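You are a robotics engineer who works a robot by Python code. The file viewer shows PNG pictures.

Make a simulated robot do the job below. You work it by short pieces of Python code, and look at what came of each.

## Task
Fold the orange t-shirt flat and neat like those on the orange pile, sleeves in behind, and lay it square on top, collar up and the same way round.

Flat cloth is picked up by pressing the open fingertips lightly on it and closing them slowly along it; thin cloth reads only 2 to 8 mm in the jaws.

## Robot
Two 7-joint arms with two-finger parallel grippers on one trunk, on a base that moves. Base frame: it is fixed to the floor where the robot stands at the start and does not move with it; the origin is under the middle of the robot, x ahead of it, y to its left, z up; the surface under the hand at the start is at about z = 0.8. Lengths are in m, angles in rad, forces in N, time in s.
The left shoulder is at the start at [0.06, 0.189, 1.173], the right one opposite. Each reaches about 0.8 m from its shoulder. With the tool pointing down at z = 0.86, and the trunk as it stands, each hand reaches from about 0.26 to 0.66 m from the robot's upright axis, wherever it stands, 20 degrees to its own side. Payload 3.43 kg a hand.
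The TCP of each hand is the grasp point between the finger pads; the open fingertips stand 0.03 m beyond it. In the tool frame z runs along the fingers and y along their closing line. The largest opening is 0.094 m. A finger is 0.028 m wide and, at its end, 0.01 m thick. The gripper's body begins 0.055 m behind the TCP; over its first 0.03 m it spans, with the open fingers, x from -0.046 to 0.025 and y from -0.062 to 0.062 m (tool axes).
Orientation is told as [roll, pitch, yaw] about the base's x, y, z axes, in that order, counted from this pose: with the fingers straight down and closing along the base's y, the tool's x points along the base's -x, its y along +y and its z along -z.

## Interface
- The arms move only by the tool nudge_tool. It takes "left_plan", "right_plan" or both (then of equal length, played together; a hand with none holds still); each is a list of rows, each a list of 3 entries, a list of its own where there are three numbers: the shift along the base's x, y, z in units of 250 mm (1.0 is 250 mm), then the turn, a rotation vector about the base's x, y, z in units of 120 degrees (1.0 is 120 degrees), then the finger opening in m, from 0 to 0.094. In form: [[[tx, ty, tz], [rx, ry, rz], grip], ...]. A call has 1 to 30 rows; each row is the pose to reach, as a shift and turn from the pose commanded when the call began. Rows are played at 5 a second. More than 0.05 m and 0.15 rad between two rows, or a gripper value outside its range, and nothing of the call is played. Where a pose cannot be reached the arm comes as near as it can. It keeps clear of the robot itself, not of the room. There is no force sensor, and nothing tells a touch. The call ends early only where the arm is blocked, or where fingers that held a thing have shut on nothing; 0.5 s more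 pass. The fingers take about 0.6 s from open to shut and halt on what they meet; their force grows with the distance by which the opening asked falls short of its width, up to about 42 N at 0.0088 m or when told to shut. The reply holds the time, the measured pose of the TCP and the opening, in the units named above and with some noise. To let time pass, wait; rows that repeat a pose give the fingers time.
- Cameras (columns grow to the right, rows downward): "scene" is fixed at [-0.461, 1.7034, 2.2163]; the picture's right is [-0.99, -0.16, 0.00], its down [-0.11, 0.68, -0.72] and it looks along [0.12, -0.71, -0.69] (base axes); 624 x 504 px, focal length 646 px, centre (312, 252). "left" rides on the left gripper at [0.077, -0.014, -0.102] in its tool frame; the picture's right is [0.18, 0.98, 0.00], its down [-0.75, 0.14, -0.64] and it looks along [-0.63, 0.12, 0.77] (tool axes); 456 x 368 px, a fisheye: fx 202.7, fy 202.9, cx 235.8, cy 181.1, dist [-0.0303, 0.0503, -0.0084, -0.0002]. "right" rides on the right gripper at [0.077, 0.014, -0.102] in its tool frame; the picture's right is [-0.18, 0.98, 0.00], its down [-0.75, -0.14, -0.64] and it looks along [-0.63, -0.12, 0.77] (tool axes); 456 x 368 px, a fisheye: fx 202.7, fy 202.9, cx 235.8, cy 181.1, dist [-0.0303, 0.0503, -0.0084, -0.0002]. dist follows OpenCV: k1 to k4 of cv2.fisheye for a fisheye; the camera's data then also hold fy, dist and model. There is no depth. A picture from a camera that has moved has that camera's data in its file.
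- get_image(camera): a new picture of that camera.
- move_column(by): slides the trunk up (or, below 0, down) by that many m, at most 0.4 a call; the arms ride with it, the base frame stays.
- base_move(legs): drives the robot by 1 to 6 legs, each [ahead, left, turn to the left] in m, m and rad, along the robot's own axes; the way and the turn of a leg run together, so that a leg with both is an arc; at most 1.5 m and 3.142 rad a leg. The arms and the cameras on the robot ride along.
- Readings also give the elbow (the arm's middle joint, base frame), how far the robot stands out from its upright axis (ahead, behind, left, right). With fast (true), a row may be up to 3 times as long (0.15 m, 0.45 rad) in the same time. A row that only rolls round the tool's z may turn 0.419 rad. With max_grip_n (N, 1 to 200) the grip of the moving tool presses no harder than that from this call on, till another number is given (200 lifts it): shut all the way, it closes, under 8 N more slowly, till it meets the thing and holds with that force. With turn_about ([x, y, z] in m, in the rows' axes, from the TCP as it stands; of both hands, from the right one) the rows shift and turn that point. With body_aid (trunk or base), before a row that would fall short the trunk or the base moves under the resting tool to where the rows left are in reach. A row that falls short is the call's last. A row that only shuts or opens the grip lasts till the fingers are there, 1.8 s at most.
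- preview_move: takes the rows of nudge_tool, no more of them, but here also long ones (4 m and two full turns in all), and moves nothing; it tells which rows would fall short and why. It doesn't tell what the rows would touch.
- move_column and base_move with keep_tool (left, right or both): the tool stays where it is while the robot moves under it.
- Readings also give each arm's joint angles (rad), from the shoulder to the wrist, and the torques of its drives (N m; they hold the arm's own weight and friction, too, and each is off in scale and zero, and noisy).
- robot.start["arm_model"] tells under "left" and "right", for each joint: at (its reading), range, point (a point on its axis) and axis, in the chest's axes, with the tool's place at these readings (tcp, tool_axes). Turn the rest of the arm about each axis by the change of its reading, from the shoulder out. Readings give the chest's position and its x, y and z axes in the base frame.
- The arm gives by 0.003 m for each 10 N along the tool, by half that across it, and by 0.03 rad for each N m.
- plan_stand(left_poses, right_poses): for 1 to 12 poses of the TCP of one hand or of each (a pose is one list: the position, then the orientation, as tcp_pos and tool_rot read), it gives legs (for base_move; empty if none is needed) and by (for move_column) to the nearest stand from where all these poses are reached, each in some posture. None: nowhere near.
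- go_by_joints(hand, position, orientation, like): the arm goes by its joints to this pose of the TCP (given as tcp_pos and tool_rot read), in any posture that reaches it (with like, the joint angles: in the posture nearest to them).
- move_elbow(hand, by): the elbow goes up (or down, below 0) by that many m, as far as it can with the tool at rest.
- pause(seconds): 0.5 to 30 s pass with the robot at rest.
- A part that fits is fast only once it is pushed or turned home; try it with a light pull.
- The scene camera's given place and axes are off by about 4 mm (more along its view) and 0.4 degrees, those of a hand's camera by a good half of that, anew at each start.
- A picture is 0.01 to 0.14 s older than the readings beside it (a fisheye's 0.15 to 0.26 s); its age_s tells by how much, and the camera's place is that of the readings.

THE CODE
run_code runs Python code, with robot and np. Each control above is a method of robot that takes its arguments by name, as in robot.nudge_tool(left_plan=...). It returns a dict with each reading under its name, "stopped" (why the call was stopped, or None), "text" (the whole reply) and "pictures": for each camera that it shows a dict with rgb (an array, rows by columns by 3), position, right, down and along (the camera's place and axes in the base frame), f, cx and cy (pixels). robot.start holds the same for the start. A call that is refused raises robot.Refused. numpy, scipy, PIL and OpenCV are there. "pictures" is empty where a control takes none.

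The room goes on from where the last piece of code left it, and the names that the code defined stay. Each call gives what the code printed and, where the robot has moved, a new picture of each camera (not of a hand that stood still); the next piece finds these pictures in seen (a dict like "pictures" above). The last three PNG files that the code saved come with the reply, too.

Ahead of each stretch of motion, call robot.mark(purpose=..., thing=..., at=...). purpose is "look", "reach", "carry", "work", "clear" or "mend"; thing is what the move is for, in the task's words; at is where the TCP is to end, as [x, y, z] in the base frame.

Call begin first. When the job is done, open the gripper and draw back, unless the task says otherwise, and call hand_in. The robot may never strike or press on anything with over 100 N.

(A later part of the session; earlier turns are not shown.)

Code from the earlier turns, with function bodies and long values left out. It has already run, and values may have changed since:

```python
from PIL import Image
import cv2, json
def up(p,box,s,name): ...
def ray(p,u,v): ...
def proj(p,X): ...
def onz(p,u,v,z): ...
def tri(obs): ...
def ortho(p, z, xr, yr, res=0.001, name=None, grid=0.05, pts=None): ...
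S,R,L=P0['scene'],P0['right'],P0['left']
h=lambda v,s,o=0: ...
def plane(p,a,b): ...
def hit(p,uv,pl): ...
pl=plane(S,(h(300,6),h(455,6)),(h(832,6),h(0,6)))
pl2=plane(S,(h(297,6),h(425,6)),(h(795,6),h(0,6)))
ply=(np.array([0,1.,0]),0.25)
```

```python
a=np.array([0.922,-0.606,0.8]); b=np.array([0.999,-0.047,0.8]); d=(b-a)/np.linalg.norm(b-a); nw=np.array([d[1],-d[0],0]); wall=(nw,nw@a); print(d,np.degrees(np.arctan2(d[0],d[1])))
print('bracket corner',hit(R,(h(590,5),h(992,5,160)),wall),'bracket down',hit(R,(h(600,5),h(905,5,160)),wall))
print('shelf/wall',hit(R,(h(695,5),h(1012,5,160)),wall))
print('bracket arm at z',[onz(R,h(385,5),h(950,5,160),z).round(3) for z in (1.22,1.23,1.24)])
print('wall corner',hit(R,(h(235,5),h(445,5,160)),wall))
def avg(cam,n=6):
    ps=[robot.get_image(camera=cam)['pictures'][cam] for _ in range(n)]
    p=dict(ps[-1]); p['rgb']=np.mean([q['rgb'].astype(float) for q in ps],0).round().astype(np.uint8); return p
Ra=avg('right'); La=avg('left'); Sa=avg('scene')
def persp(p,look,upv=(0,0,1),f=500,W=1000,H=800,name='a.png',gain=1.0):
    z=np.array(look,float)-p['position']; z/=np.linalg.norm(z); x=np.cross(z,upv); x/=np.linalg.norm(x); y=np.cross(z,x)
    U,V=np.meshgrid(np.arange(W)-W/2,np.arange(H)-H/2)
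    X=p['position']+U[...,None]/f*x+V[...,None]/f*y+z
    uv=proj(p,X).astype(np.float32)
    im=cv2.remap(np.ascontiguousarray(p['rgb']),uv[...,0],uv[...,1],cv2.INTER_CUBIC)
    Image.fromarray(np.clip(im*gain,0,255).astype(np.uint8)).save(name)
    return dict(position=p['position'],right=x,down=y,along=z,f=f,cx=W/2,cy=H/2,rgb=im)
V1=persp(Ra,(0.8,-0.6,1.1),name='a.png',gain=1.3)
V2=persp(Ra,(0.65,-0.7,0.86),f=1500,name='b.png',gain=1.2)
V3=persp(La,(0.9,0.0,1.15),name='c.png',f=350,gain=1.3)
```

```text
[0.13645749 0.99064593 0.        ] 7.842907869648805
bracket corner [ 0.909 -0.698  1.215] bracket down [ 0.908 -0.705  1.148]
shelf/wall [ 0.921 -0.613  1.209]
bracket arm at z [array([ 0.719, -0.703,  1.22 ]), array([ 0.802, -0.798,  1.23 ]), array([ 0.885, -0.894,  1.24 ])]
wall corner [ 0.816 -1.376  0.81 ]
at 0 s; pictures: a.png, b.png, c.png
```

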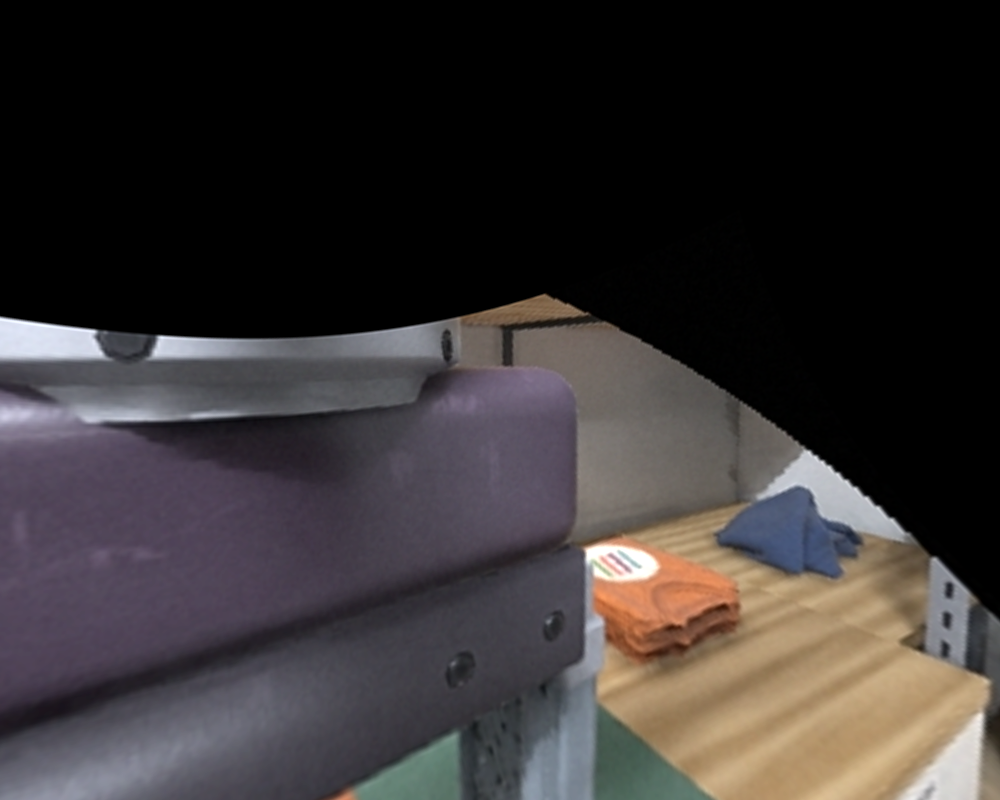

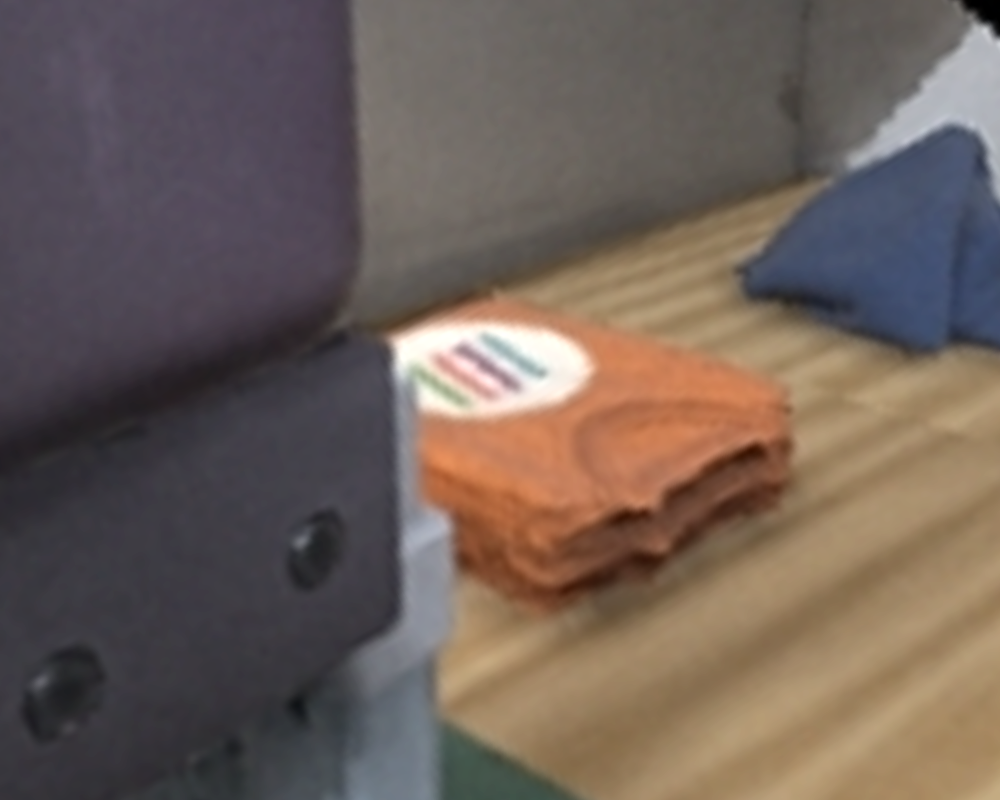

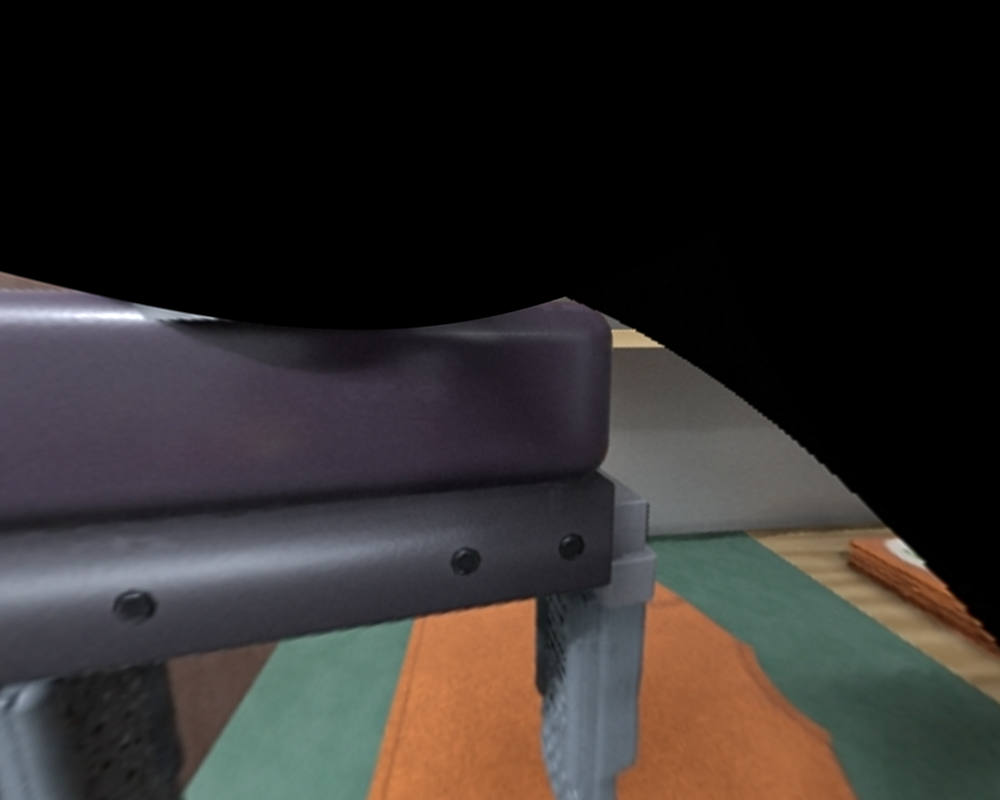

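```python
for z in (0.85,0.865,0.88):
    print(z,[onz(V2,u,v,z)[:2].round(3).tolist() for u,v in ((535,532),(790,398),(495,297),(425,465),(665,490),(640,505),(590,372))])
print('bottom',[onz(V2,u,v,0.8)[:2].round(3).tolist() for u,v in ((540,610),(780,505),(460,565))])
ortho(Ra,0.87,(0.4,0.95),(-0.95,-0.45),0.0007,'a.png')
ortho(Sa,0.87,(0.4,0.95),(-0.95,-0.45),0.0007,'b.png')
ortho(La,0.87,(0.4,0.95),(-0.95,-0.45),0.0007,'c.png')
r=robot.preview_move(left_plan=[[[0.6,0,-1.0],[0,-0.25,0],0.05]])
print(r)
```

```text
0.85 [[0.565, -0.613], [0.544, -0.812], [0.763, -0.844], [0.646, -0.635], [0.541, -0.681], [0.542, -0.662], [0.648, -0.778]]
0.865 [[0.549, -0.59], [0.529, -0.78], [0.737, -0.811], [0.626, -0.612], [0.526, -0.655], [0.528, -0.637], [0.628, -0.748]]
0.88 [[0.533, -0.568], [0.514, -0.747], [0.712, -0.777], [0.606, -0.588], [0.512, -0.63], [0.513, -0.612], [0.608, -0.717]]
bottom [[0.573, -0.629], [0.534, -0.788], [0.628, -0.639]]
{'stopped': None, 'text': 'every row is in reach', 'every row is in reach': '', 'pictures': {}}
at 0 s; pictures: scene, a.png, b.png, c.png
```

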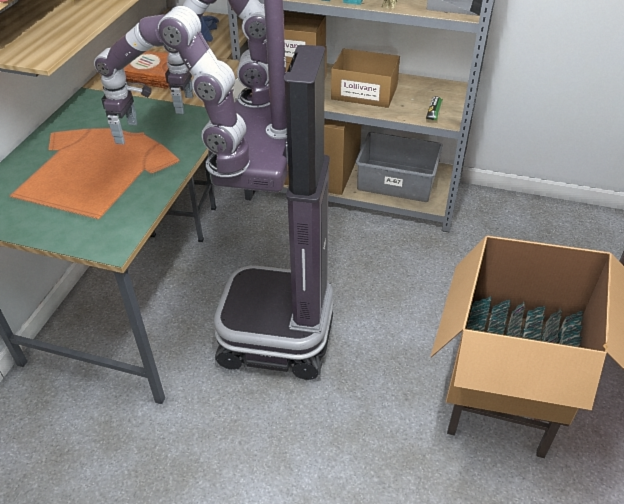

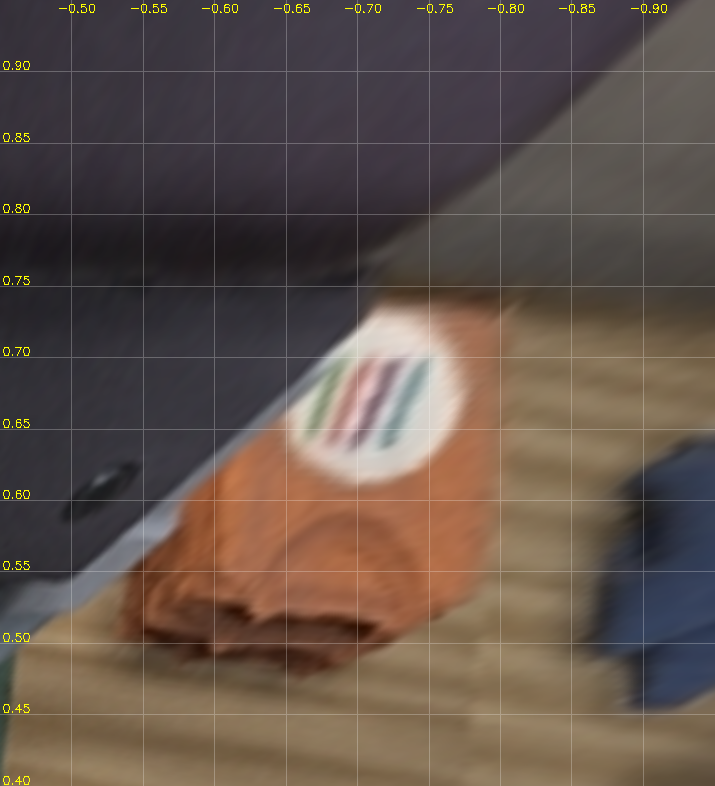

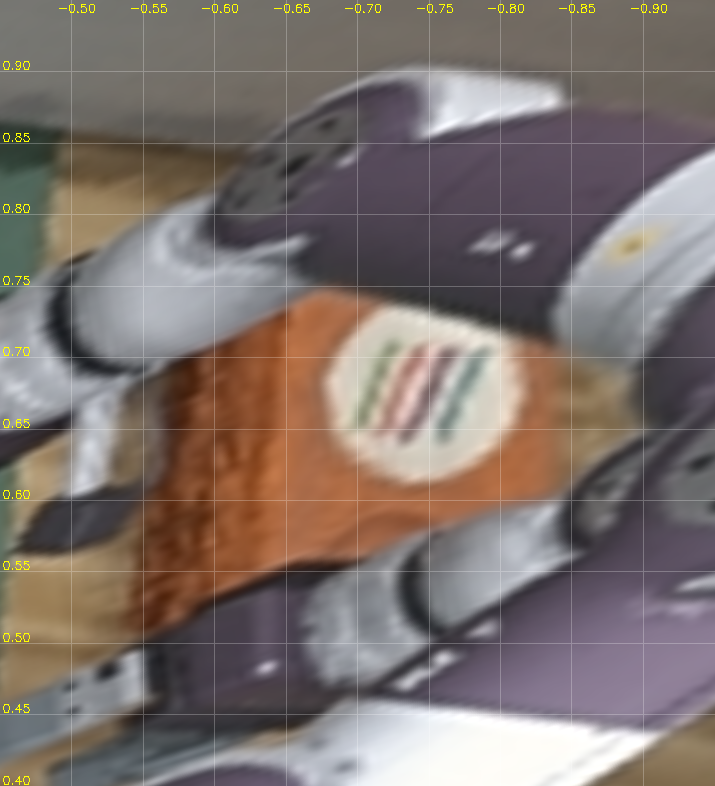

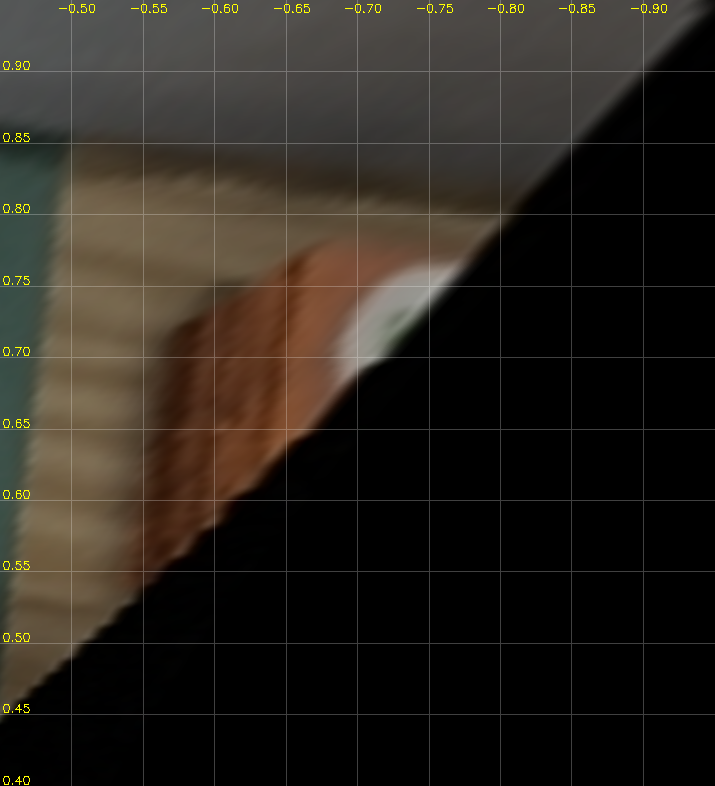

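```python
up(Sa,(0,110,200,230),7,'a.png')
up(Ra,(180,90,400,220),6,'b.png')
up(La,(50,40,280,220),6,'c.png')
```

```text
at 0 s; pictures: a.png, b.png, c.png
```

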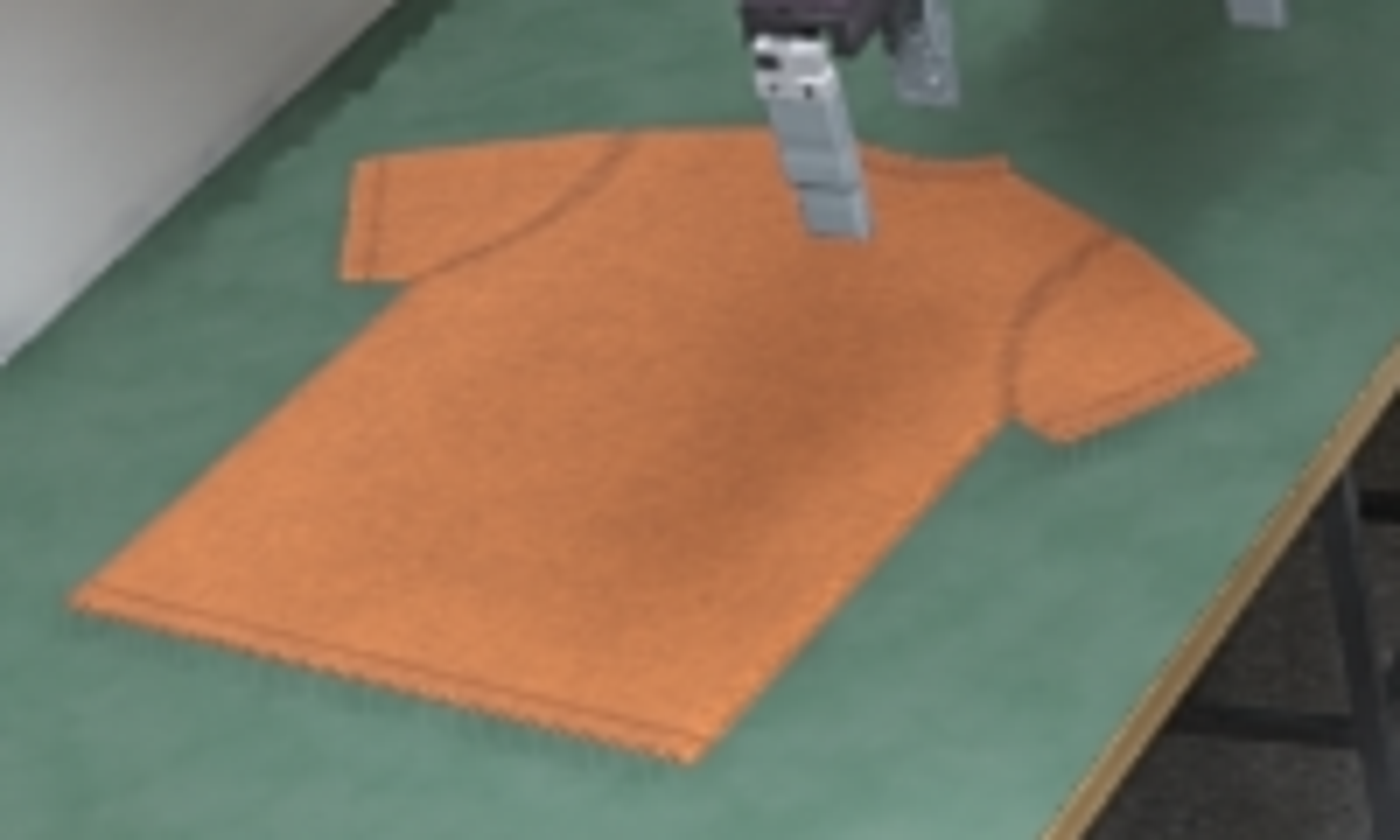

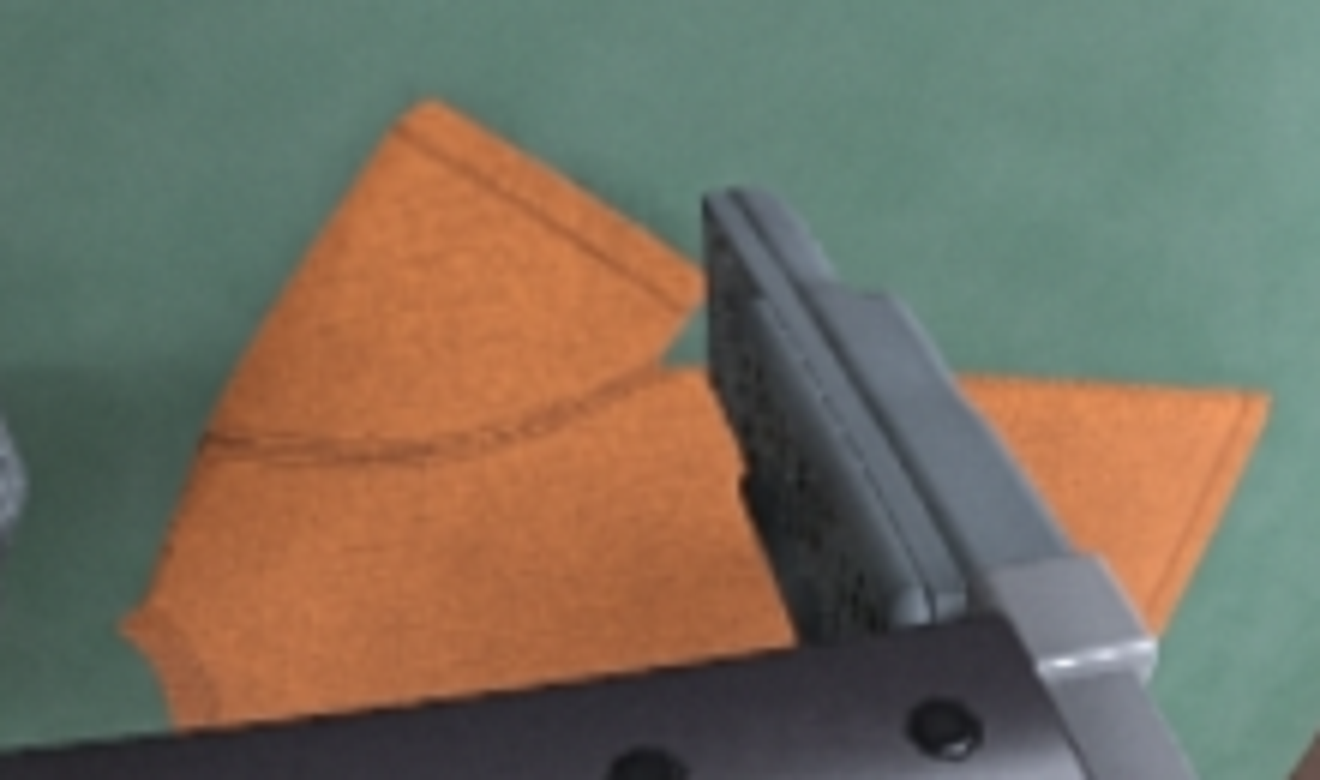

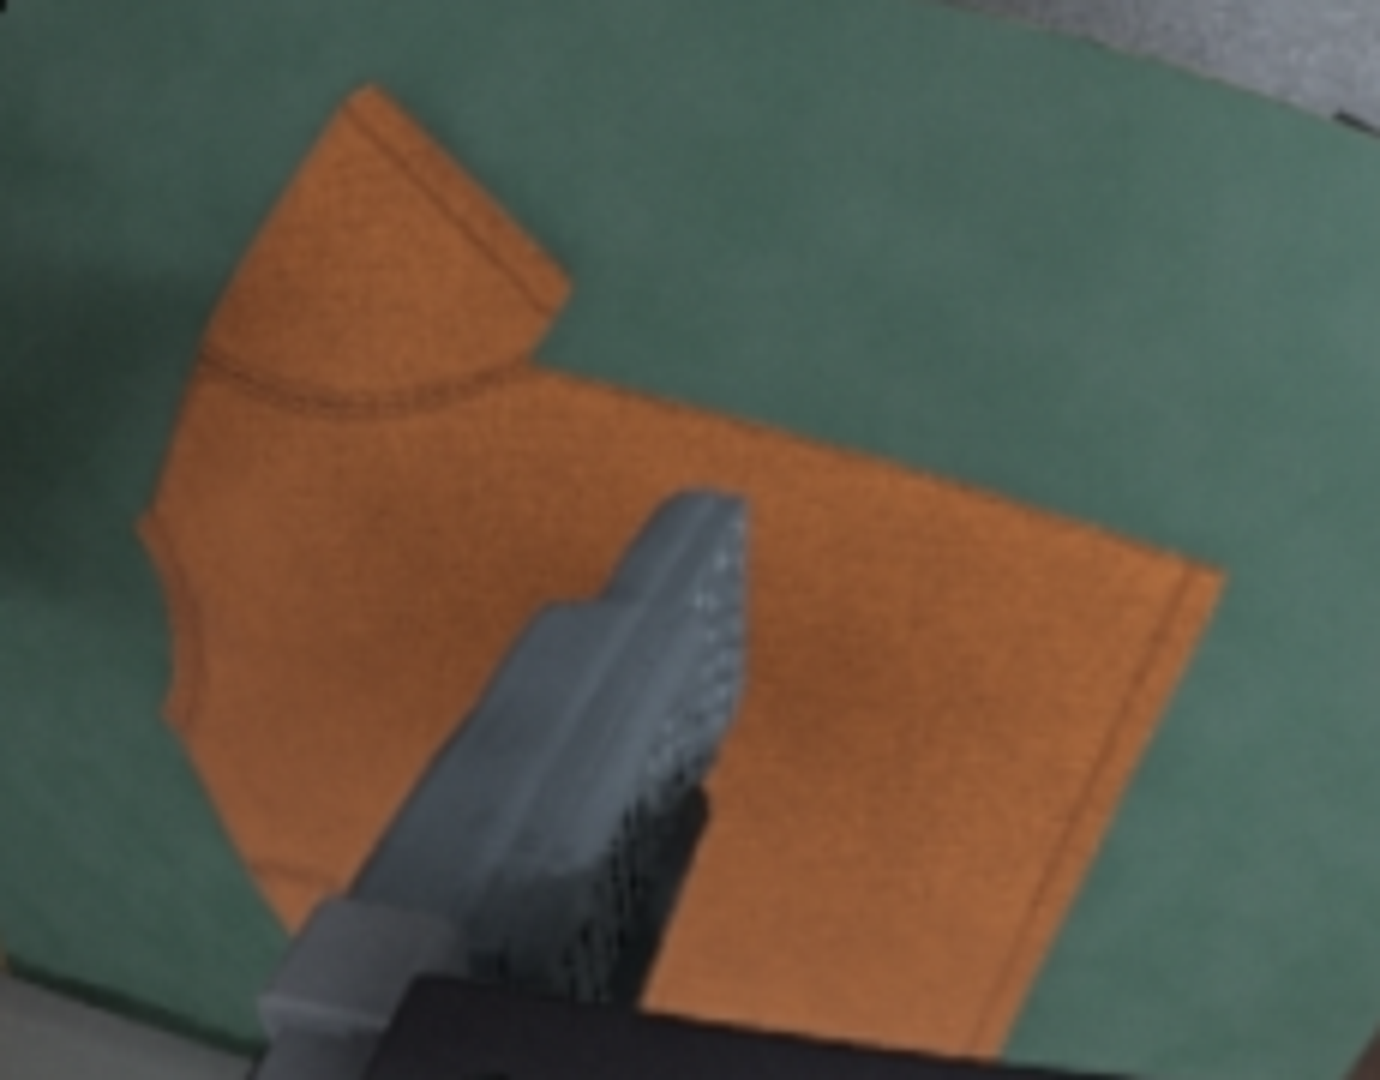

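```python
from scipy.optimize import least_squares
from scipy.spatial.transform import Rotation as Rot
s7=lambda u,v:(h(u,7),h(v,7,110)); r6=lambda u,v:(h(u,6,180),h(v,6,90)); l6=lambda u,v:(h(u,6,50),h(v,6,40))
OBS={'ntip':{'S':s7(1260,352),'R':r6(430,95),'L':l6(371,80)},
 'ncuff':{'S':s7(1060,447),'L':l6(574,288)},
 'npit':{'S':s7(1012,417),'R':r6(660,364),'L':l6(530,360)},
 'nhem':{'S':s7(695,766),'R':r6(1272,393),'L':l6(1228,572)},
 'nneck':{'S':s7(1004,157),'R':r6(118,628),'L':l6(136,527)},
 'nsh':{'S':s7(1117,235),'R':r6(203,442),'L':l6(203,352)},
 'fsh':{'S':s7(628,130),'L':l6(250,865)},
 'fneck':{'L':l6(163,712)},
 'fhem':{'S':s7(64,603)},'ftip':{'S':s7(356,162)},'fcuff':{'S':s7(340,279)},'fpit':{'S':s7(418,281)},
 'tc':{'S':(h(486,4),h(548,4,130)),'L':(h(1046,3),h(288,3))},
 'tfar':{'S':(h(497,6),h(526,6)),'L':(h(260,5),h(210,5,160))}}
CAM={'S':Sa,'R':Ra,'L':La}
def corr(p,c):
    q=dict(p); A=np.stack([p['right'],p['down'],p['along']],1)
    q['position']=p['position']+A@c[:3]; B=A@Rot.from_rotvec(c[3:]).as_matrix()
    q['right'],q['down'],q['along']=B.T; return q
names=list(OBS)
x0=np.concatenate([np.zeros(18),[0.8]]+[onz(CAM[list(OBS[n])[0]],*list(OBS[n].values())[0],0.8)[:2] for n in names])
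# fingertips seen by the scene camera
tips=[(np.array([0.3879,0.1447+0.052,1.1417-0.03]),s7(836,238)),(np.array([0.3879,0.1447-0.052,1.1417-0.03]),s7(928,101)),(np.array([0.3094,-0.1596+0.052,1.0598-0.03]),s7(1257,25))]
def res(x):
    cs={k:corr(CAM[k],x[6*i:6*i+6]) for i,k in enumerate('SRL')}
    r=list(x[0:3]/0.004)+list(x[3:6]/0.006)+list(x[6:9]/0.003)+list(x[9:12]/0.006)+list(x[12:15]/0.003)+list(x[15:18]/0.006)+[(x[18]-0.8)/0.01]
    for i,n in enumerate(names):
        X=np.r_[x[19+2*i:21+2*i],x[18]+(0 if n[0]=='t' else 0.003)]
        for k,uv in OBS[n].items(): r+=list((proj(cs[k],X)-uv)/0.5)
    for X,uv in tips: r+=list((proj(cs['S'],X)-uv)/1.2)
    return np.array(r)
sol=least_squares(res,x0); x=sol.x
print(x[:18].reshape(3,6).round(4),x[18]); print(np.round(res(x)[19:],1))
PT={n:x[19+2*i:21+2*i] for i,n in enumerate(names)}
CS,CR,CL=x[:6].copy(),x[6:12].copy(),x[12:18].copy()
for n in names: print(n,PT[n].round(3))
hm=(PT['nhem']+PT['fhem'])/2; nk=(PT['nneck']+PT['fneck'])/2; pm=(PT['npit']+PT['fpit'])/2
es=(hm-nk)/np.linalg.norm(hm-nk); et=np.array([es[1],-es[0]])
print('axis',np.degrees(np.arctan2(et[1],et[0])),nk,hm)
for n in names: print(n,'s,t',round((PT[n]-nk)@es,3),round((PT[n]-nk)@et,3))
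```

```text
[[-0.0009 -0.001  -0.0001 -0.0025 -0.0073  0.0024]
 [-0.0017  0.0027 -0.0044 -0.0059  0.0017  0.0043]
 [-0.0002 -0.0012  0.0027  0.001   0.0034  0.0022]] 0.8016168060665889
[-0.1  2.  -0.8 -0.1  0.3  0.4 -0.8 -0.8  0.2 -0.6  0.3 -0.5  0.5  0.2
 -0.3 -0.  -0.  -0.5  0.5  0.6 -0.  -0.4  0.2  0.3 -0.5  1.   0.9 -0.8
 -0.1 -0.4  0.3 -1.  -0.6  0.9  0.4  0.5 -0.2  0.6  0.   0.  -0.   0.
 -0.   0.   0.   0.   0.   0.   0.3  0.2 -0.1  0.2 -0.3 -0.2  0.1 -0.5
 -0.  -1.2 -0.5 -0.6  0.4  0.6]
ntip [ 0.356 -0.141]
ncuff [ 0.436 -0.053]
npit [ 0.467 -0.073]
nhem [0.521 0.215]
nneck [ 0.556 -0.301]
nsh [ 0.469 -0.24 ]
fsh [ 0.775 -0.294]
fneck [ 0.669 -0.321]
fhem [0.88  0.149]
ftip [ 0.914 -0.241]
fcuff [ 0.871 -0.133]
fpit [ 0.828 -0.138]
tc [0.364 0.415]
tfar [ 0.939 -0.596]
axis -10.128107086957511 [ 0.6123517  -0.31118338] [0.70047081 0.18211275]
ntip s,t 0.122 -0.283
ncuff s,t 0.223 -0.219
npit s,t 0.209 -0.185
nhem s,t 0.502 -0.183
nneck s,t -0.0 -0.057
nsh s,t 0.045 -0.153
fsh s,t 0.046 0.157
fneck s,t 0.0 0.057
fhem s,t 0.5 0.183
ftip s,t 0.122 0.284
fcuff s,t 0.22 0.223
fpit s,t 0.208 0.182
tc s,t 0.671 -0.373
tfar s,t -0.222 0.372
at 0 s; pictures: none, as the robot has not moved
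```

```python
Sc,Rc,Lc=corr(Sa,CS),corr(Ra,CR),corr(La,CL)
print('logo',tri([(Sc,h(870,6),h(368,6)),(Rc,h(497,5),h(430,5,160))]))
pl=plane(Sc,(h(300,6),h(455,6)),(h(832,6),h(0,6)))
print('shelf front low edge',hit(Lc,(h(228,5),h(770,5,160)),pl),hit(Lc,(h(368,5),h(830,5,160)),pl))
a=onz(Sc,h(497,6),h(526,6),0.8); b=onz(Sc,0,h(362,7,110),0.8); d=(b-a)/np.linalg.norm(b-a); nw=np.array([d[1],-d[0],0]); wall=(nw,nw@a); print(a,b,np.degrees(np.arctan2(d[0],d[1])))
print('bracket corner',hit(Rc,(h(590,5),h(992,5,160)),wall),'shelf/wall',hit(Rc,(h(695,5),h(1012,5,160)),wall))
for z in (1.22,1.235): print(z,onz(Sc,h(300,6),h(455,6),z).round(3),onz(Sc,h(832,6),h(0,6),z).round(3))
print('table front',onz(Sc,h(486,4),h(548,4,130),0.8016),onz(Sc,h(828,4),h(78,4,130),0.8016),onz(Rc,h(240,3),h(138,3,60),0.8016))
ims=[ortho(p,0.86,(0.45,0.9),(-0.92,-0.52),0.0008,n) for p,n in ((Rc,'a.png'),(Sc,'b.png'),(Lc,'c.png'))]
AM=robot.start['arm_model']
def fk(side,q):
    m=AM[side]; Rm=np.eye(3); t=np.zeros(3); pts=[]; axs=[]
    for i in range(7):
        p=Rm@np.array(m['point'][i])+t; a=Rm@np.array(m['axis'][i]); pts.append(p); axs.append(a)
        Q=Rot.from_rotvec(a/np.linalg.norm(a)*(q[i]-m['at'][i])).as_matrix()
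        Rm=Q@Rm; t=Q@(t-p)+p
    return np.array(pts),np.array(axs),Rm@np.array(m['tcp'])+t,Rm@np.array(m['tool_axes']).T
print(fk('left',robot.start['left_joint angles'])[2:])
```

```text
logo (array([ 0.7156, -0.7759,  0.8457]), [[-0.1, 0.7], [-0.5, 0.5]])
shelf front low edge [ 0.618 -0.101  1.238] [ 0.624 -0.05   1.238]
[ 0.94007367 -0.597692    0.8       ] [ 1.01830617 -0.04012815  0.8       ] 7.987101132008668
bracket corner [ 0.924 -0.715  1.225] shelf/wall [ 0.936 -0.628  1.219]
1.22 [0.657 0.032 1.22 ] [ 0.587 -0.558  1.22 ]
1.235 [0.64  0.057 1.235] [ 0.571 -0.524  1.235]
table front [0.36430235 0.41460026 0.8016    ] [ 0.27916023 -0.23334057  0.8016    ] [ 0.25237549 -0.50212079  0.8016    ]
(array([ 0.38603462,  0.14460297, -0.03103974]), array([[-0.99999875,  0.00420353,  0.00395981],
       [ 0.0042104 ,  0.99999965, -0.00294032],
       [-0.00405976, -0.00293791, -1.00000642]]))
at 0 s; pictures: a.png, b.png, c.png
```

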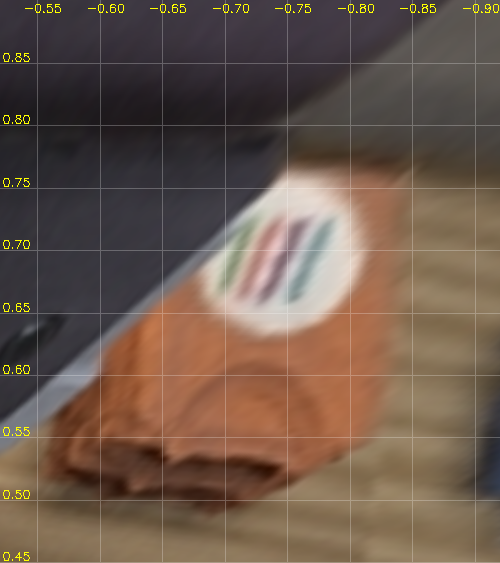

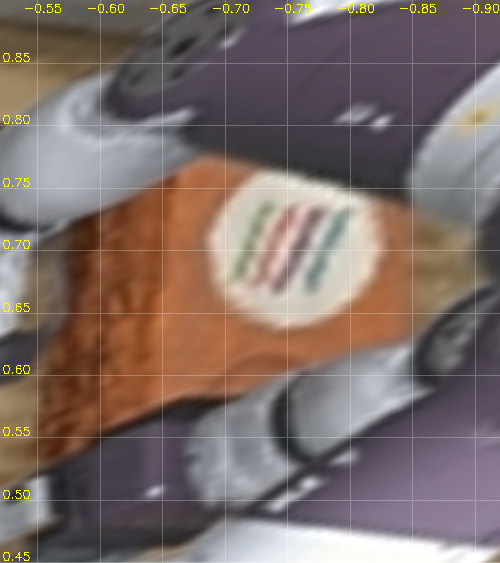

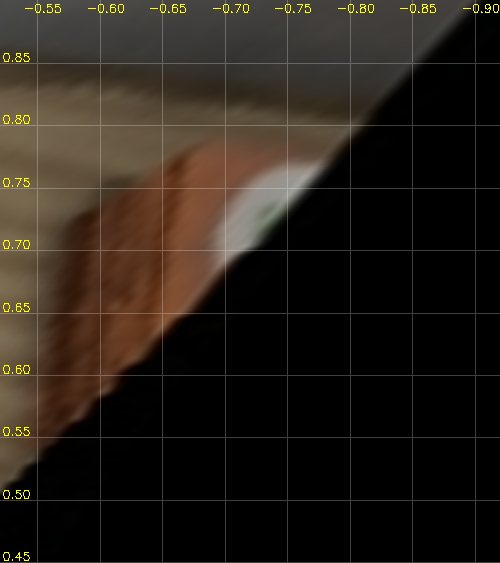

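```python
R0=np.diag([-1.,1,-1]); HD=np.arctan2(et[1],et[0]); ZT=0.8016
def W(s,t,z): return np.r_[nk+s*es+t*et,z]
def Rt(yaw,tilt,roll=0): return Rot.from_euler('ZY',[yaw,-tilt]).as_matrix()@R0@Rot.from_euler('z',roll).as_matrix()
def rpy(Rm): return Rot.from_matrix(Rm@R0.T).as_euler('xyz')
def fromrpy(a): return Rot.from_euler('xyz',a).as_matrix()@R0
def tipoff(Rm):  # lowest fingertip corner from the TCP
    sx=-np.sign(Rm[2,0]) if abs(Rm[2,0])>0.03 else 0
    return Rm@np.array([0.014*sx,0,0.03])
def ik(side,q,chest,hd,p,Rm,it=60):
    C=Rot.from_euler('z',hd).as_matrix(); pl=C.T@(p-chest); Rl=C.T@Rm; q=np.array(q,float); rg=np.array(AM[side]['range'])
    for _ in range(it):
        pts,axs,tcp,Rq=fk(side,q)
        e=np.r_[pl-tcp,0.3*Rot.from_matrix(Rl@Rq.T).as_rotvec()]
        if np.linalg.norm(e)<2e-4: break
        J=np.vstack([np.cross(axs,tcp-pts).T,0.3*axs.T]); free=np.ones(7,bool)
        for _ in range(3):
            Jf=J*free; dq=Jf.T@np.linalg.solve(Jf@Jf.T+1e-4*np.eye(6),e)
            bad=((q<=rg[:,0]+0.021)&(dq<0))|((q>=rg[:,1]-0.021)&(dq>0))
            if not (bad&free).any(): break
            free&=~bad
        q=np.clip(q+dq*min(1,0.2/np.abs(dq).max()),rg[:,0]+0.02,rg[:,1]-0.02)
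    return q,np.linalg.norm(e)
ta=np.radians(-7.0); eu=np.array([np.cos(ta),np.sin(ta),0]); ev=np.array([-np.sin(ta),np.cos(ta),0])
SH0=np.array([0.625,0.06,1.225])
def dshelf(X):
    d=np.atleast_2d(X)-SH0; u=d@eu; v=d@ev; z=d[:,2]
    du=np.maximum(-u,0); dv=np.maximum(np.maximum(v,-0.76-v),0); dz=np.maximum(np.maximum(-z,z-0.6),0)
    return np.sqrt(du**2+dv**2+dz**2)
def spheres(side,q,chest,hd):
    C=Rot.from_euler('z',hd).as_matrix(); pts,axs,tcp,Rq=fk(side,q); out=[]
    def seg(a,b,r,n=5):
        for k in np.linspace(0,1,n): out.append(np.r_[C@(a+(b-a)*k)+chest,r])
    seg(pts[1],pts[2],0.06); seg(pts[2],pts[3],0.06)
    fa=(pts[4]-pts[5])/np.linalg.norm(pts[4]-pts[5])
    seg(pts[5]+fa*0.22,pts[5],0.045,8); seg(pts[5],tcp-Rq[:,2]*0.1,0.047,4)
    for yy in (-0.035,0.035): seg(tcp+Rq@[-0.01,yy,-0.085],tcp+Rq@[-0.01,yy,-0.075],0.038,2)
    seg(tcp+Rq@[0.04,0,-0.13],tcp+Rq@[0.08,0,-0.11],0.024,2)
    return np.array(out)
def clear(side,q,chest,hd):
    sp=spheres(side,q,chest,hd); return (dshelf(sp[:,:3])-sp[:,3]).min()
def sim(side,q,chest,hd,poses,show=True):
    out=[]
    for p,Rm in poses:
        q,e=ik(side,q,chest,hd,p,Rm); out.append((q,e,clear(side,q,chest,hd)))
    if show: print(side,'max err %.4f min shelf %.3f at %d/%d'%(max(o[1] for o in out),min(o[2] for o in out),np.argmin([o[2] for o in out]),len(out)),'qend',q.round(2))
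    return out
def flap(s,t0,tf,tl0,tl1,n=14,hf=0.8):
    out=[]; r=t0-tf
    for a in np.linspace(0,np.pi,n+1):
        Rm=Rt(HD,np.radians(tl0+(tl1-tl0)*a/np.pi))
        out.append((W(s,tf+r*np.cos(a),ZT+0.012*a/np.pi+hf*abs(r)*np.sin(a))-tipoff(Rm),Rm))
    return out
def lin(a,b,n):
    rv=Rot.from_matrix(b[1]@a[1].T).as_rotvec()
    return [(a[0]+(b[0]-a[0])*k,Rot.from_rotvec(rv*k).as_matrix()@a[1]) for k in np.linspace(0,1,n+1)[1:]]
for D,dz in ((0.53,-0.10),(0.53,-0.16),(0.50,-0.16),(0.53,-0.22)):
    ch=W(0.31,-D,1.173+dz); print('D',D,'dz',dz,ch.round(3))
    for side,s,t in (('left',0.44,0.168),('right',0.175,0.235)):
        q=np.array(robot.start[side+'_joint angles']); C=Rot.from_euler('z',HD).as_matrix(); _,_,tc,Rq=fk(side,q); st=(C@tc+ch,C@Rq)
        f1=flap(s,-t,-0.097,20,5); f2=flap(s,t,0.097,35,48)
        o=sim(side,q,ch,HD,lin(st,f1[0],8)+f1)
        upp=lambda a:(a[0]+[0,0,0.04],a[1])
        o=sim(side,o[-1][0],ch,HD,lin(upp(f1[-1]),upp(f2[0]),8)+f2)
```

```text
D 0.53 dz -0.1 [0.145 0.087 1.073]
left max err 0.0002 min shelf 0.070 at 20/23 qend [-0.13  0.99 -0.27  1.83 -0.02  0.5   0.15]
left max err 0.0222 min shelf 0.060 at 1/23 qend [-0.19  1.1  -0.43  2.3  -2.84  0.65  2.98]
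right max err 0.0002 min shelf 0.011 at 19/23 qend [-0.11  1.17 -0.3   1.47 -0.01  0.72  0.12]
right max err 0.0407 min shelf 0.012 at 0/23 qend [-0.22  1.03 -0.43  2.55 -2.84  0.8   2.98]
D 0.53 dz -0.16 [0.145 0.087 1.013]
left max err 0.0002 min shelf 0.087 at 21/23 qend [-0.13  0.66  0.13  1.61 -0.02  0.65  0.15]
left max err 0.0001 min shelf 0.074 at 2/23 qend [-0.18 -0.21  1.64  0.97 -2.16  0.16  2.29]
right max err 0.0002 min shelf 0.026 at 19/23 qend [-0.11  0.98 -0.16  1.4  -0.01  0.84  0.11]
right max err 0.0002 min shelf 0.029 at 13/23 qend [-0.2  -0.28  1.4   1.54 -2.72  0.37  2.89]
D 0.5 dz -0.16 [0.175 0.082 1.013]
left max err 0.0002 min shelf 0.078 at 21/23 qend [-0.14  0.78 -0.24  1.96 -0.02  0.56  0.16]
left max err 0.0149 min shelf 0.066 at 2/23 qend [-0.22  0.88 -0.43  2.48 -2.79  0.61  2.98]
right max err 0.0002 min shelf 0.019 at 19/23 qend [-0.11  0.83 -0.03  1.51 -0.01  0.74  0.12]
right max err 0.0002 min shelf 0.018 at 0/23 qend [-0.23 -0.27  1.28  1.76 -2.78  0.48  2.97]
D 0.53 dz -0.22 [0.145 0.087 0.953]
left max err 0.0001 min shelf 0.100 at 19/23 qend [-0.13  0.54  0.16  1.55 -0.02  0.81  0.14]
left max err 0.0002 min shelf 0.087 at 0/23 qend [-0.18 -0.29  1.45  1.15 -1.53  0.13  1.65]
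right max err 0.0090 min shelf 0.039 at 17/23 qend [-0.11  0.9  -0.22  1.41 -0.01  0.94  0.11]
right max err 0.0148 min shelf 0.049 at 13/23 qend [-0.2  -0.29  1.1   1.75 -2.6   0.29  2.76]
at 0 s; pictures: none, as the robot has not moved
```

```python
def show(r):
    print('stopped',r['stopped'],'t',r['time'])
    for k in ('left_tcp_pos','left_tool_rot','left_opening','left_joint angles','right_tcp_pos','right_tool_rot','right_opening','right_joint angles','robot x, y, heading','chest position'): print(' ',k,r[k])
    ch=np.array(r['chest position']); ax=np.array(r['chest axes']); hd=np.arctan2(ax[0][1],ax[0][0])
    print('  shelf clearance',[round(clear(s,r[s+'_joint angles'],ch,hd),3) for s in ('left','right')],'hd',round(hd,4))
robot.mark(purpose='reach',thing='orange t-shirt, near side',at=W(0.175,-0.235,0.87).round(3).tolist())
r=robot.move_column(by=-0.18); print(r['stopped'],r['right_tcp_pos'])
r=robot.base_move(legs=[[0.137,0.099,-0.177]]); show(r); last=r
```

```text
None [0.3091, -0.1596, 0.8809]
stopped None t 4.6
  left_tcp_pos [0.5546, 0.1604, 0.9609]
  left_tool_rot [-0.004, -0.002, -0.181]
  left_opening 0.094
  left_joint angles [-0.131, 0.08, 0.192, 1.915, 0.005, 0.951, 0.126]
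  right_tcp_pos [0.4234, -0.1254, 0.8798]
  right_tool_rot [-0.002, 0.009, -0.176]
  right_opening 0.094
  right_joint angles [-0.117, -0.161, 0.539, 2.14, 0.0, 0.63, 0.117]
  robot x, y, heading [0.1463, 0.0895, -0.177]
  chest position [0.1479, 0.0863, 0.9932]
  shelf clearance [np.float64(0.09), np.float64(0.178)] hd -0.1777
at 5 s; pictures: scene, right, left
```

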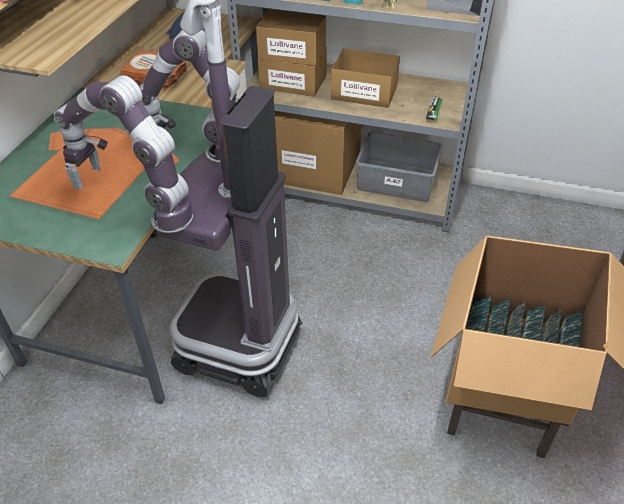

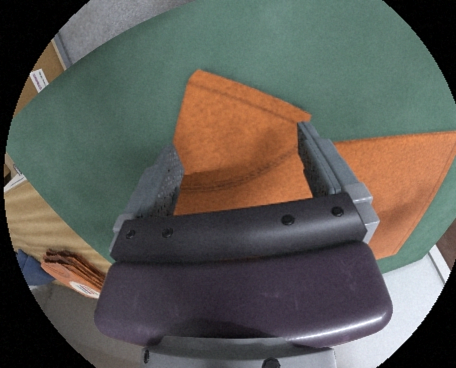

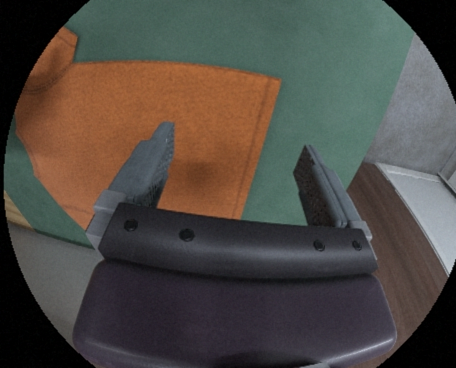

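```python
CC={'scene':CS,'right':CR,'left':CL}
def cam(n,p=None): return corr(p if p is not None else seen[n],CC[n])
def st(X): return np.array([(X[:2]-nk)@es,(X[:2]-nk)@et])
def orthoS(p,z,sr=(-0.1,0.6),tr=(-0.4,0.35),res=0.0008,name=None,lines=True,gain=1.0):
    ts=np.arange(tr[1],tr[0],-res); ss=np.arange(sr[1],sr[0],-res)
    T,Sg=np.meshgrid(ts,ss,indexing='ij'); XY=nk+Sg[...,None]*es+T[...,None]*et
    uv=proj(p,np.dstack([XY,np.full_like(T,z)])).astype(np.float32)
    im=np.clip(cv2.remap(np.ascontiguousarray(p['rgb']),uv[...,0],uv[...,1],cv2.INTER_CUBIC)*gain,0,255).astype(np.uint8)
    px=lambda s,t:(int(round((sr[1]-s)/res)),int(round((tr[1]-t)/res)))
    ov=im.copy()
    for t in np.arange(-0.6,0.6,0.05): cv2.line(ov,px(sr[0],t),px(sr[1],t),(255,255,255),1)
    for s in np.arange(-0.8,0.8,0.05): cv2.line(ov,px(s,tr[0]),px(s,tr[1]),(255,255,255),1)
    im=cv2.addWeighted(im,0.8,ov,0.2,0)
    for t in np.arange(-0.6,0.6,0.05): cv2.putText(im,'%.2f'%t,(2,px(0,t)[1]-2),0,0.4,(255,255,0),1)
    for s in np.arange(-0.8,0.8,0.05): cv2.putText(im,'%.2f'%s,(px(s,0)[0]-14,12),0,0.4,(255,255,0),1)
    if lines:
        o=[px(*st(PT[n])) for n in ('nneck','nsh','ntip','ncuff','npit','nhem','fhem','fpit','fcuff','ftip','fsh','fneck')]
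        cv2.polylines(im,[np.array(o)],True,(0,0,255),1)
    if name: Image.fromarray(im).save(name)
    return im
R1,L1,S1=cam('right'),cam('left'),cam('scene')
orthoS(R1,ZT+0.003,name='a.png'); orthoS(L1,ZT+0.003,name='b.png'); up(S1,(60,20,260,130),6,'c.png')
print(tri([(R1,199,68),(Rc,*r6(430,95)),(Lc,*l6(371,80))]),tri([(L1,280.5,80),(Rc,*r6(1272,393)),(Lc,*l6(1228,572))]))
```

```text
(array([ 0.3569, -0.1394,  0.805 ]), [[-3.8, -1.8], [0.6, 0.5], [0.7, 0.8]]) (array([0.5249, 0.218 , 0.7991]), [[-0.3, -1.5], [-0.4, 0.3], [0.5, 0.5]])
at 5 s; pictures: a.png, b.png, c.png
```

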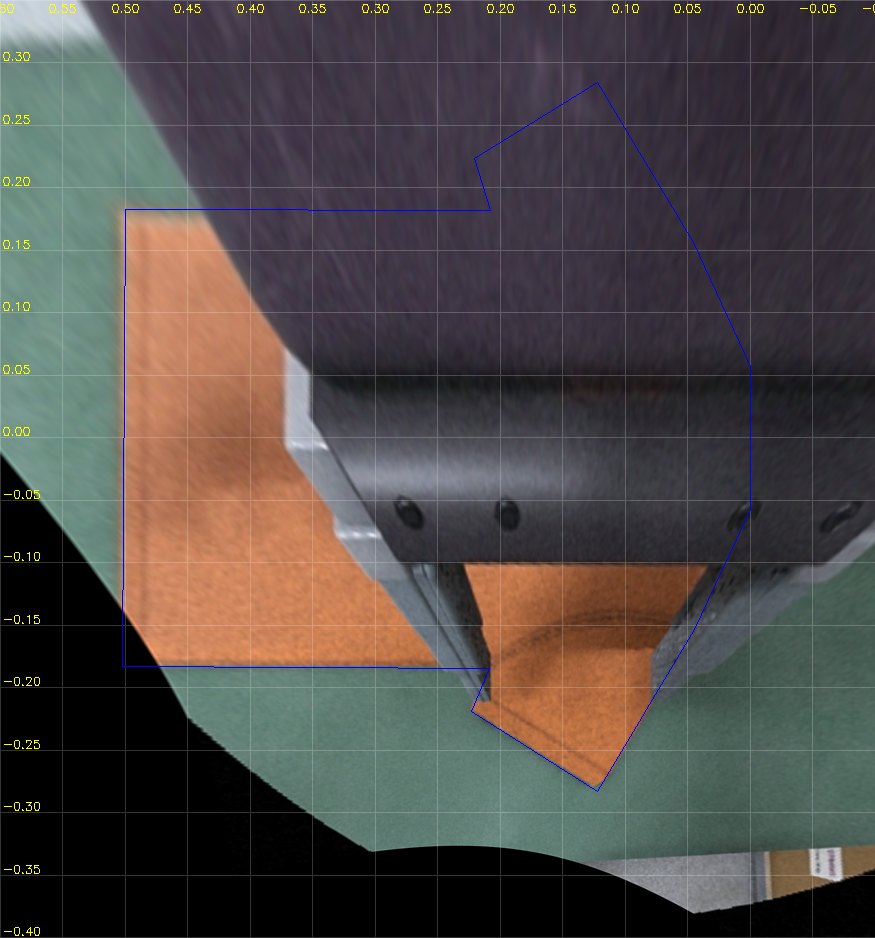

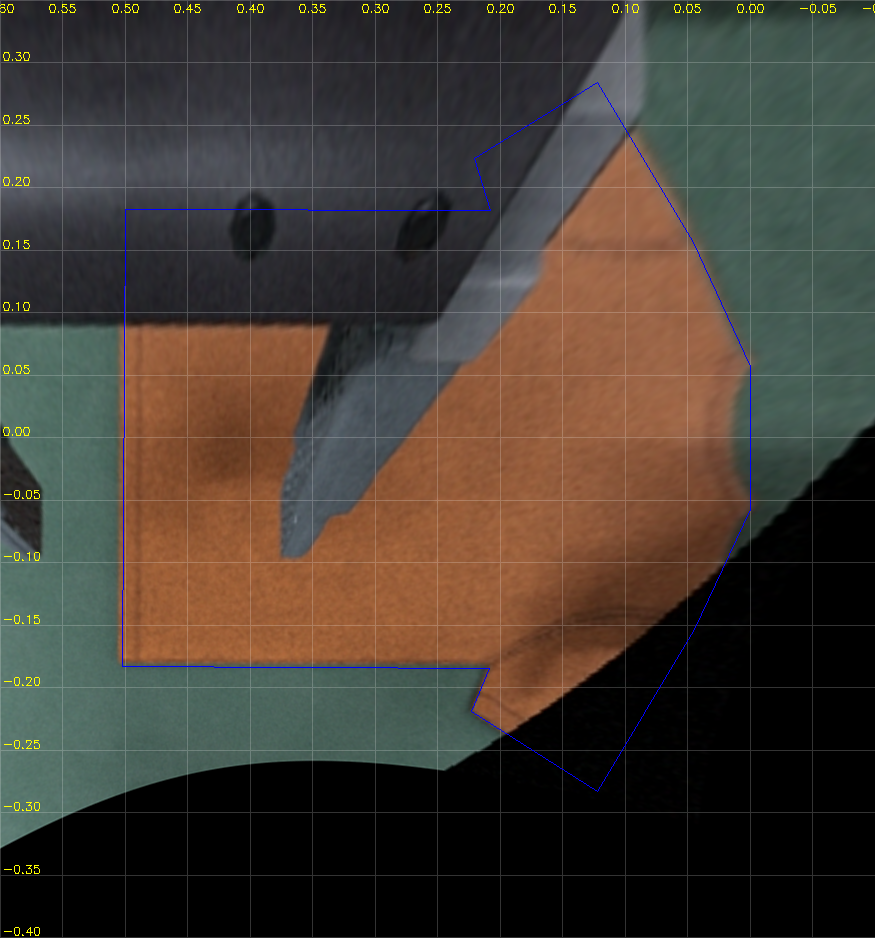

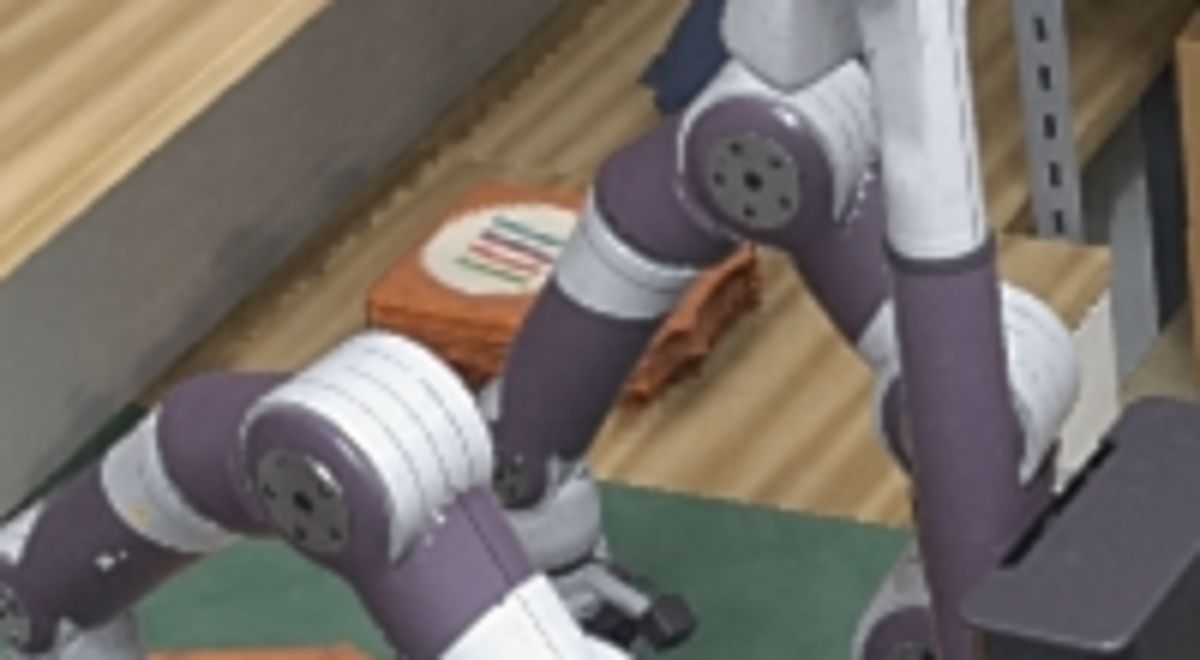

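```python
CMD={}; GR={'left':0.094,'right':0.094}
def meas(r,s): return np.array(r[s+'_tcp_pos']),fromrpy(r[s+'_tool_rot'])
def sync(r,sides=('left','right')):
    for s in sides: CMD[s]=meas(r,s)
def rows(s,path):
    p0,Q0=CMD[s]
    return [[((p-p0)/0.25).tolist(),(Rot.from_matrix(Q@Q0.T).as_rotvec()/np.radians(120)).tolist(),float(np.clip(g,0,0.094))] for p,Q,g in path]
def body(r):
    ax=np.array(r['chest axes']); return np.array(r['chest position']),np.arctan2(ax[0][1],ax[0][0])
def check(left=None,right=None):
    kw={}
    for s,pa in (('left',left),('right',right)):
        if pa:
            sim(s,last[s+'_joint angles'],*body(last),[(p,Q) for p,Q,g in pa]); kw[s+'_plan']=rows(s,pa)
            seq=[CMD[s]]+[(p,Q) for p,Q,g in pa]
            print('   max step %.3f m %.3f rad, rows %d'%(max(np.linalg.norm(a[0]-b[0]) for a,b in zip(seq,seq[1:])),max(Rot.from_matrix(a[1]@b[1].T).magnitude() for a,b in zip(seq,seq[1:])),len(pa)))
    print(robot.preview_move(**kw)['text'])
def go(left=None,right=None,quiet=False,**k):
    global last
    kw={s+'_plan':rows(s,pa) for s,pa in (('left',left),('right',right)) if pa}
    r=robot.nudge_tool(**kw,**k); last=r
    for s,pa in (('left',left),('right',right)):
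        if pa:
            CMD[s]=(pa[-1][0].copy(),pa[-1][1].copy()); GR[s]=pa[-1][2]
            p,Q=meas(r,s)
            if not quiet: print(s,'err mm',((p-CMD[s][0])*1000).round(1),'rot',Rot.from_matrix(Q@CMD[s][1].T).as_rotvec().round(3),'open',r[s+'_opening'],'q',r[s+'_joint angles'],'tq',r[s+'_joint torques'])
    ch,hd=body(r)
    if r['stopped'] or not quiet: print('stopped',r['stopped'],'t',r['time'],'chest',ch,'shelf',[round(float(clear(s,r[s+'_joint angles'],ch,hd)),3) for s in ('left','right')])
    if r['stopped']: print(r['text'])
    return r
def seg(a,b,n,g0,g1=None,ease=False):
    g1=g0 if g1 is None else g1; rv=Rot.from_matrix(b[1]@a[1].T).as_rotvec(); ks=np.linspace(0,1,n+1)[1:]
    if ease: ks=0.5*ks+0.5*(0.5-0.5*np.cos(np.pi*ks))
    return [(a[0]+(b[0]-a[0])*k,Rot.from_rotvec(rv*k).as_matrix()@a[1],g0+(g1-g0)*k) for k in ks]
def tp(s,t,z,yaw,tilt):  # pose with the lowest fingertip edge at (s,t,z); yaw in degrees from the shirt's frame
    Q=Rt(HD+np.radians(yaw),np.radians(tilt)); return (W(s,t,z)-tipoff(Q),Q)
sync(last)
gL=(0.467,-0.171); gR=(0.157,-0.2495)
robot.mark(purpose='reach',thing='orange t-shirt, near sleeve and hem corner',at=tp(*gR,ZT,-30,20)[0].round(3).tolist())
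pl=seg(CMD['left'],tp(*gL,ZT+0.015,0,20),7,0.094,0.05,True); pr=seg(CMD['right'],tp(*gR,ZT+0.015,-30,20),7,0.094,0.05,True)
check(pl,pr)
```

```text
left max err 0.0001 min shelf 0.102 at 0/7 qend [-0.13 -0.15  0.67  2.18 -0.44  0.11  0.57]
   max step 0.021 m 0.063 rad, rows 7
right max err 0.0002 min shelf 0.187 at 0/7 qend [-0.41 -0.29  0.66  2.4  -1.05  0.32  1.93]
   max step 0.008 m 0.116 rad, rows 7
every row is in reach
at 5 s; pictures: scene
```

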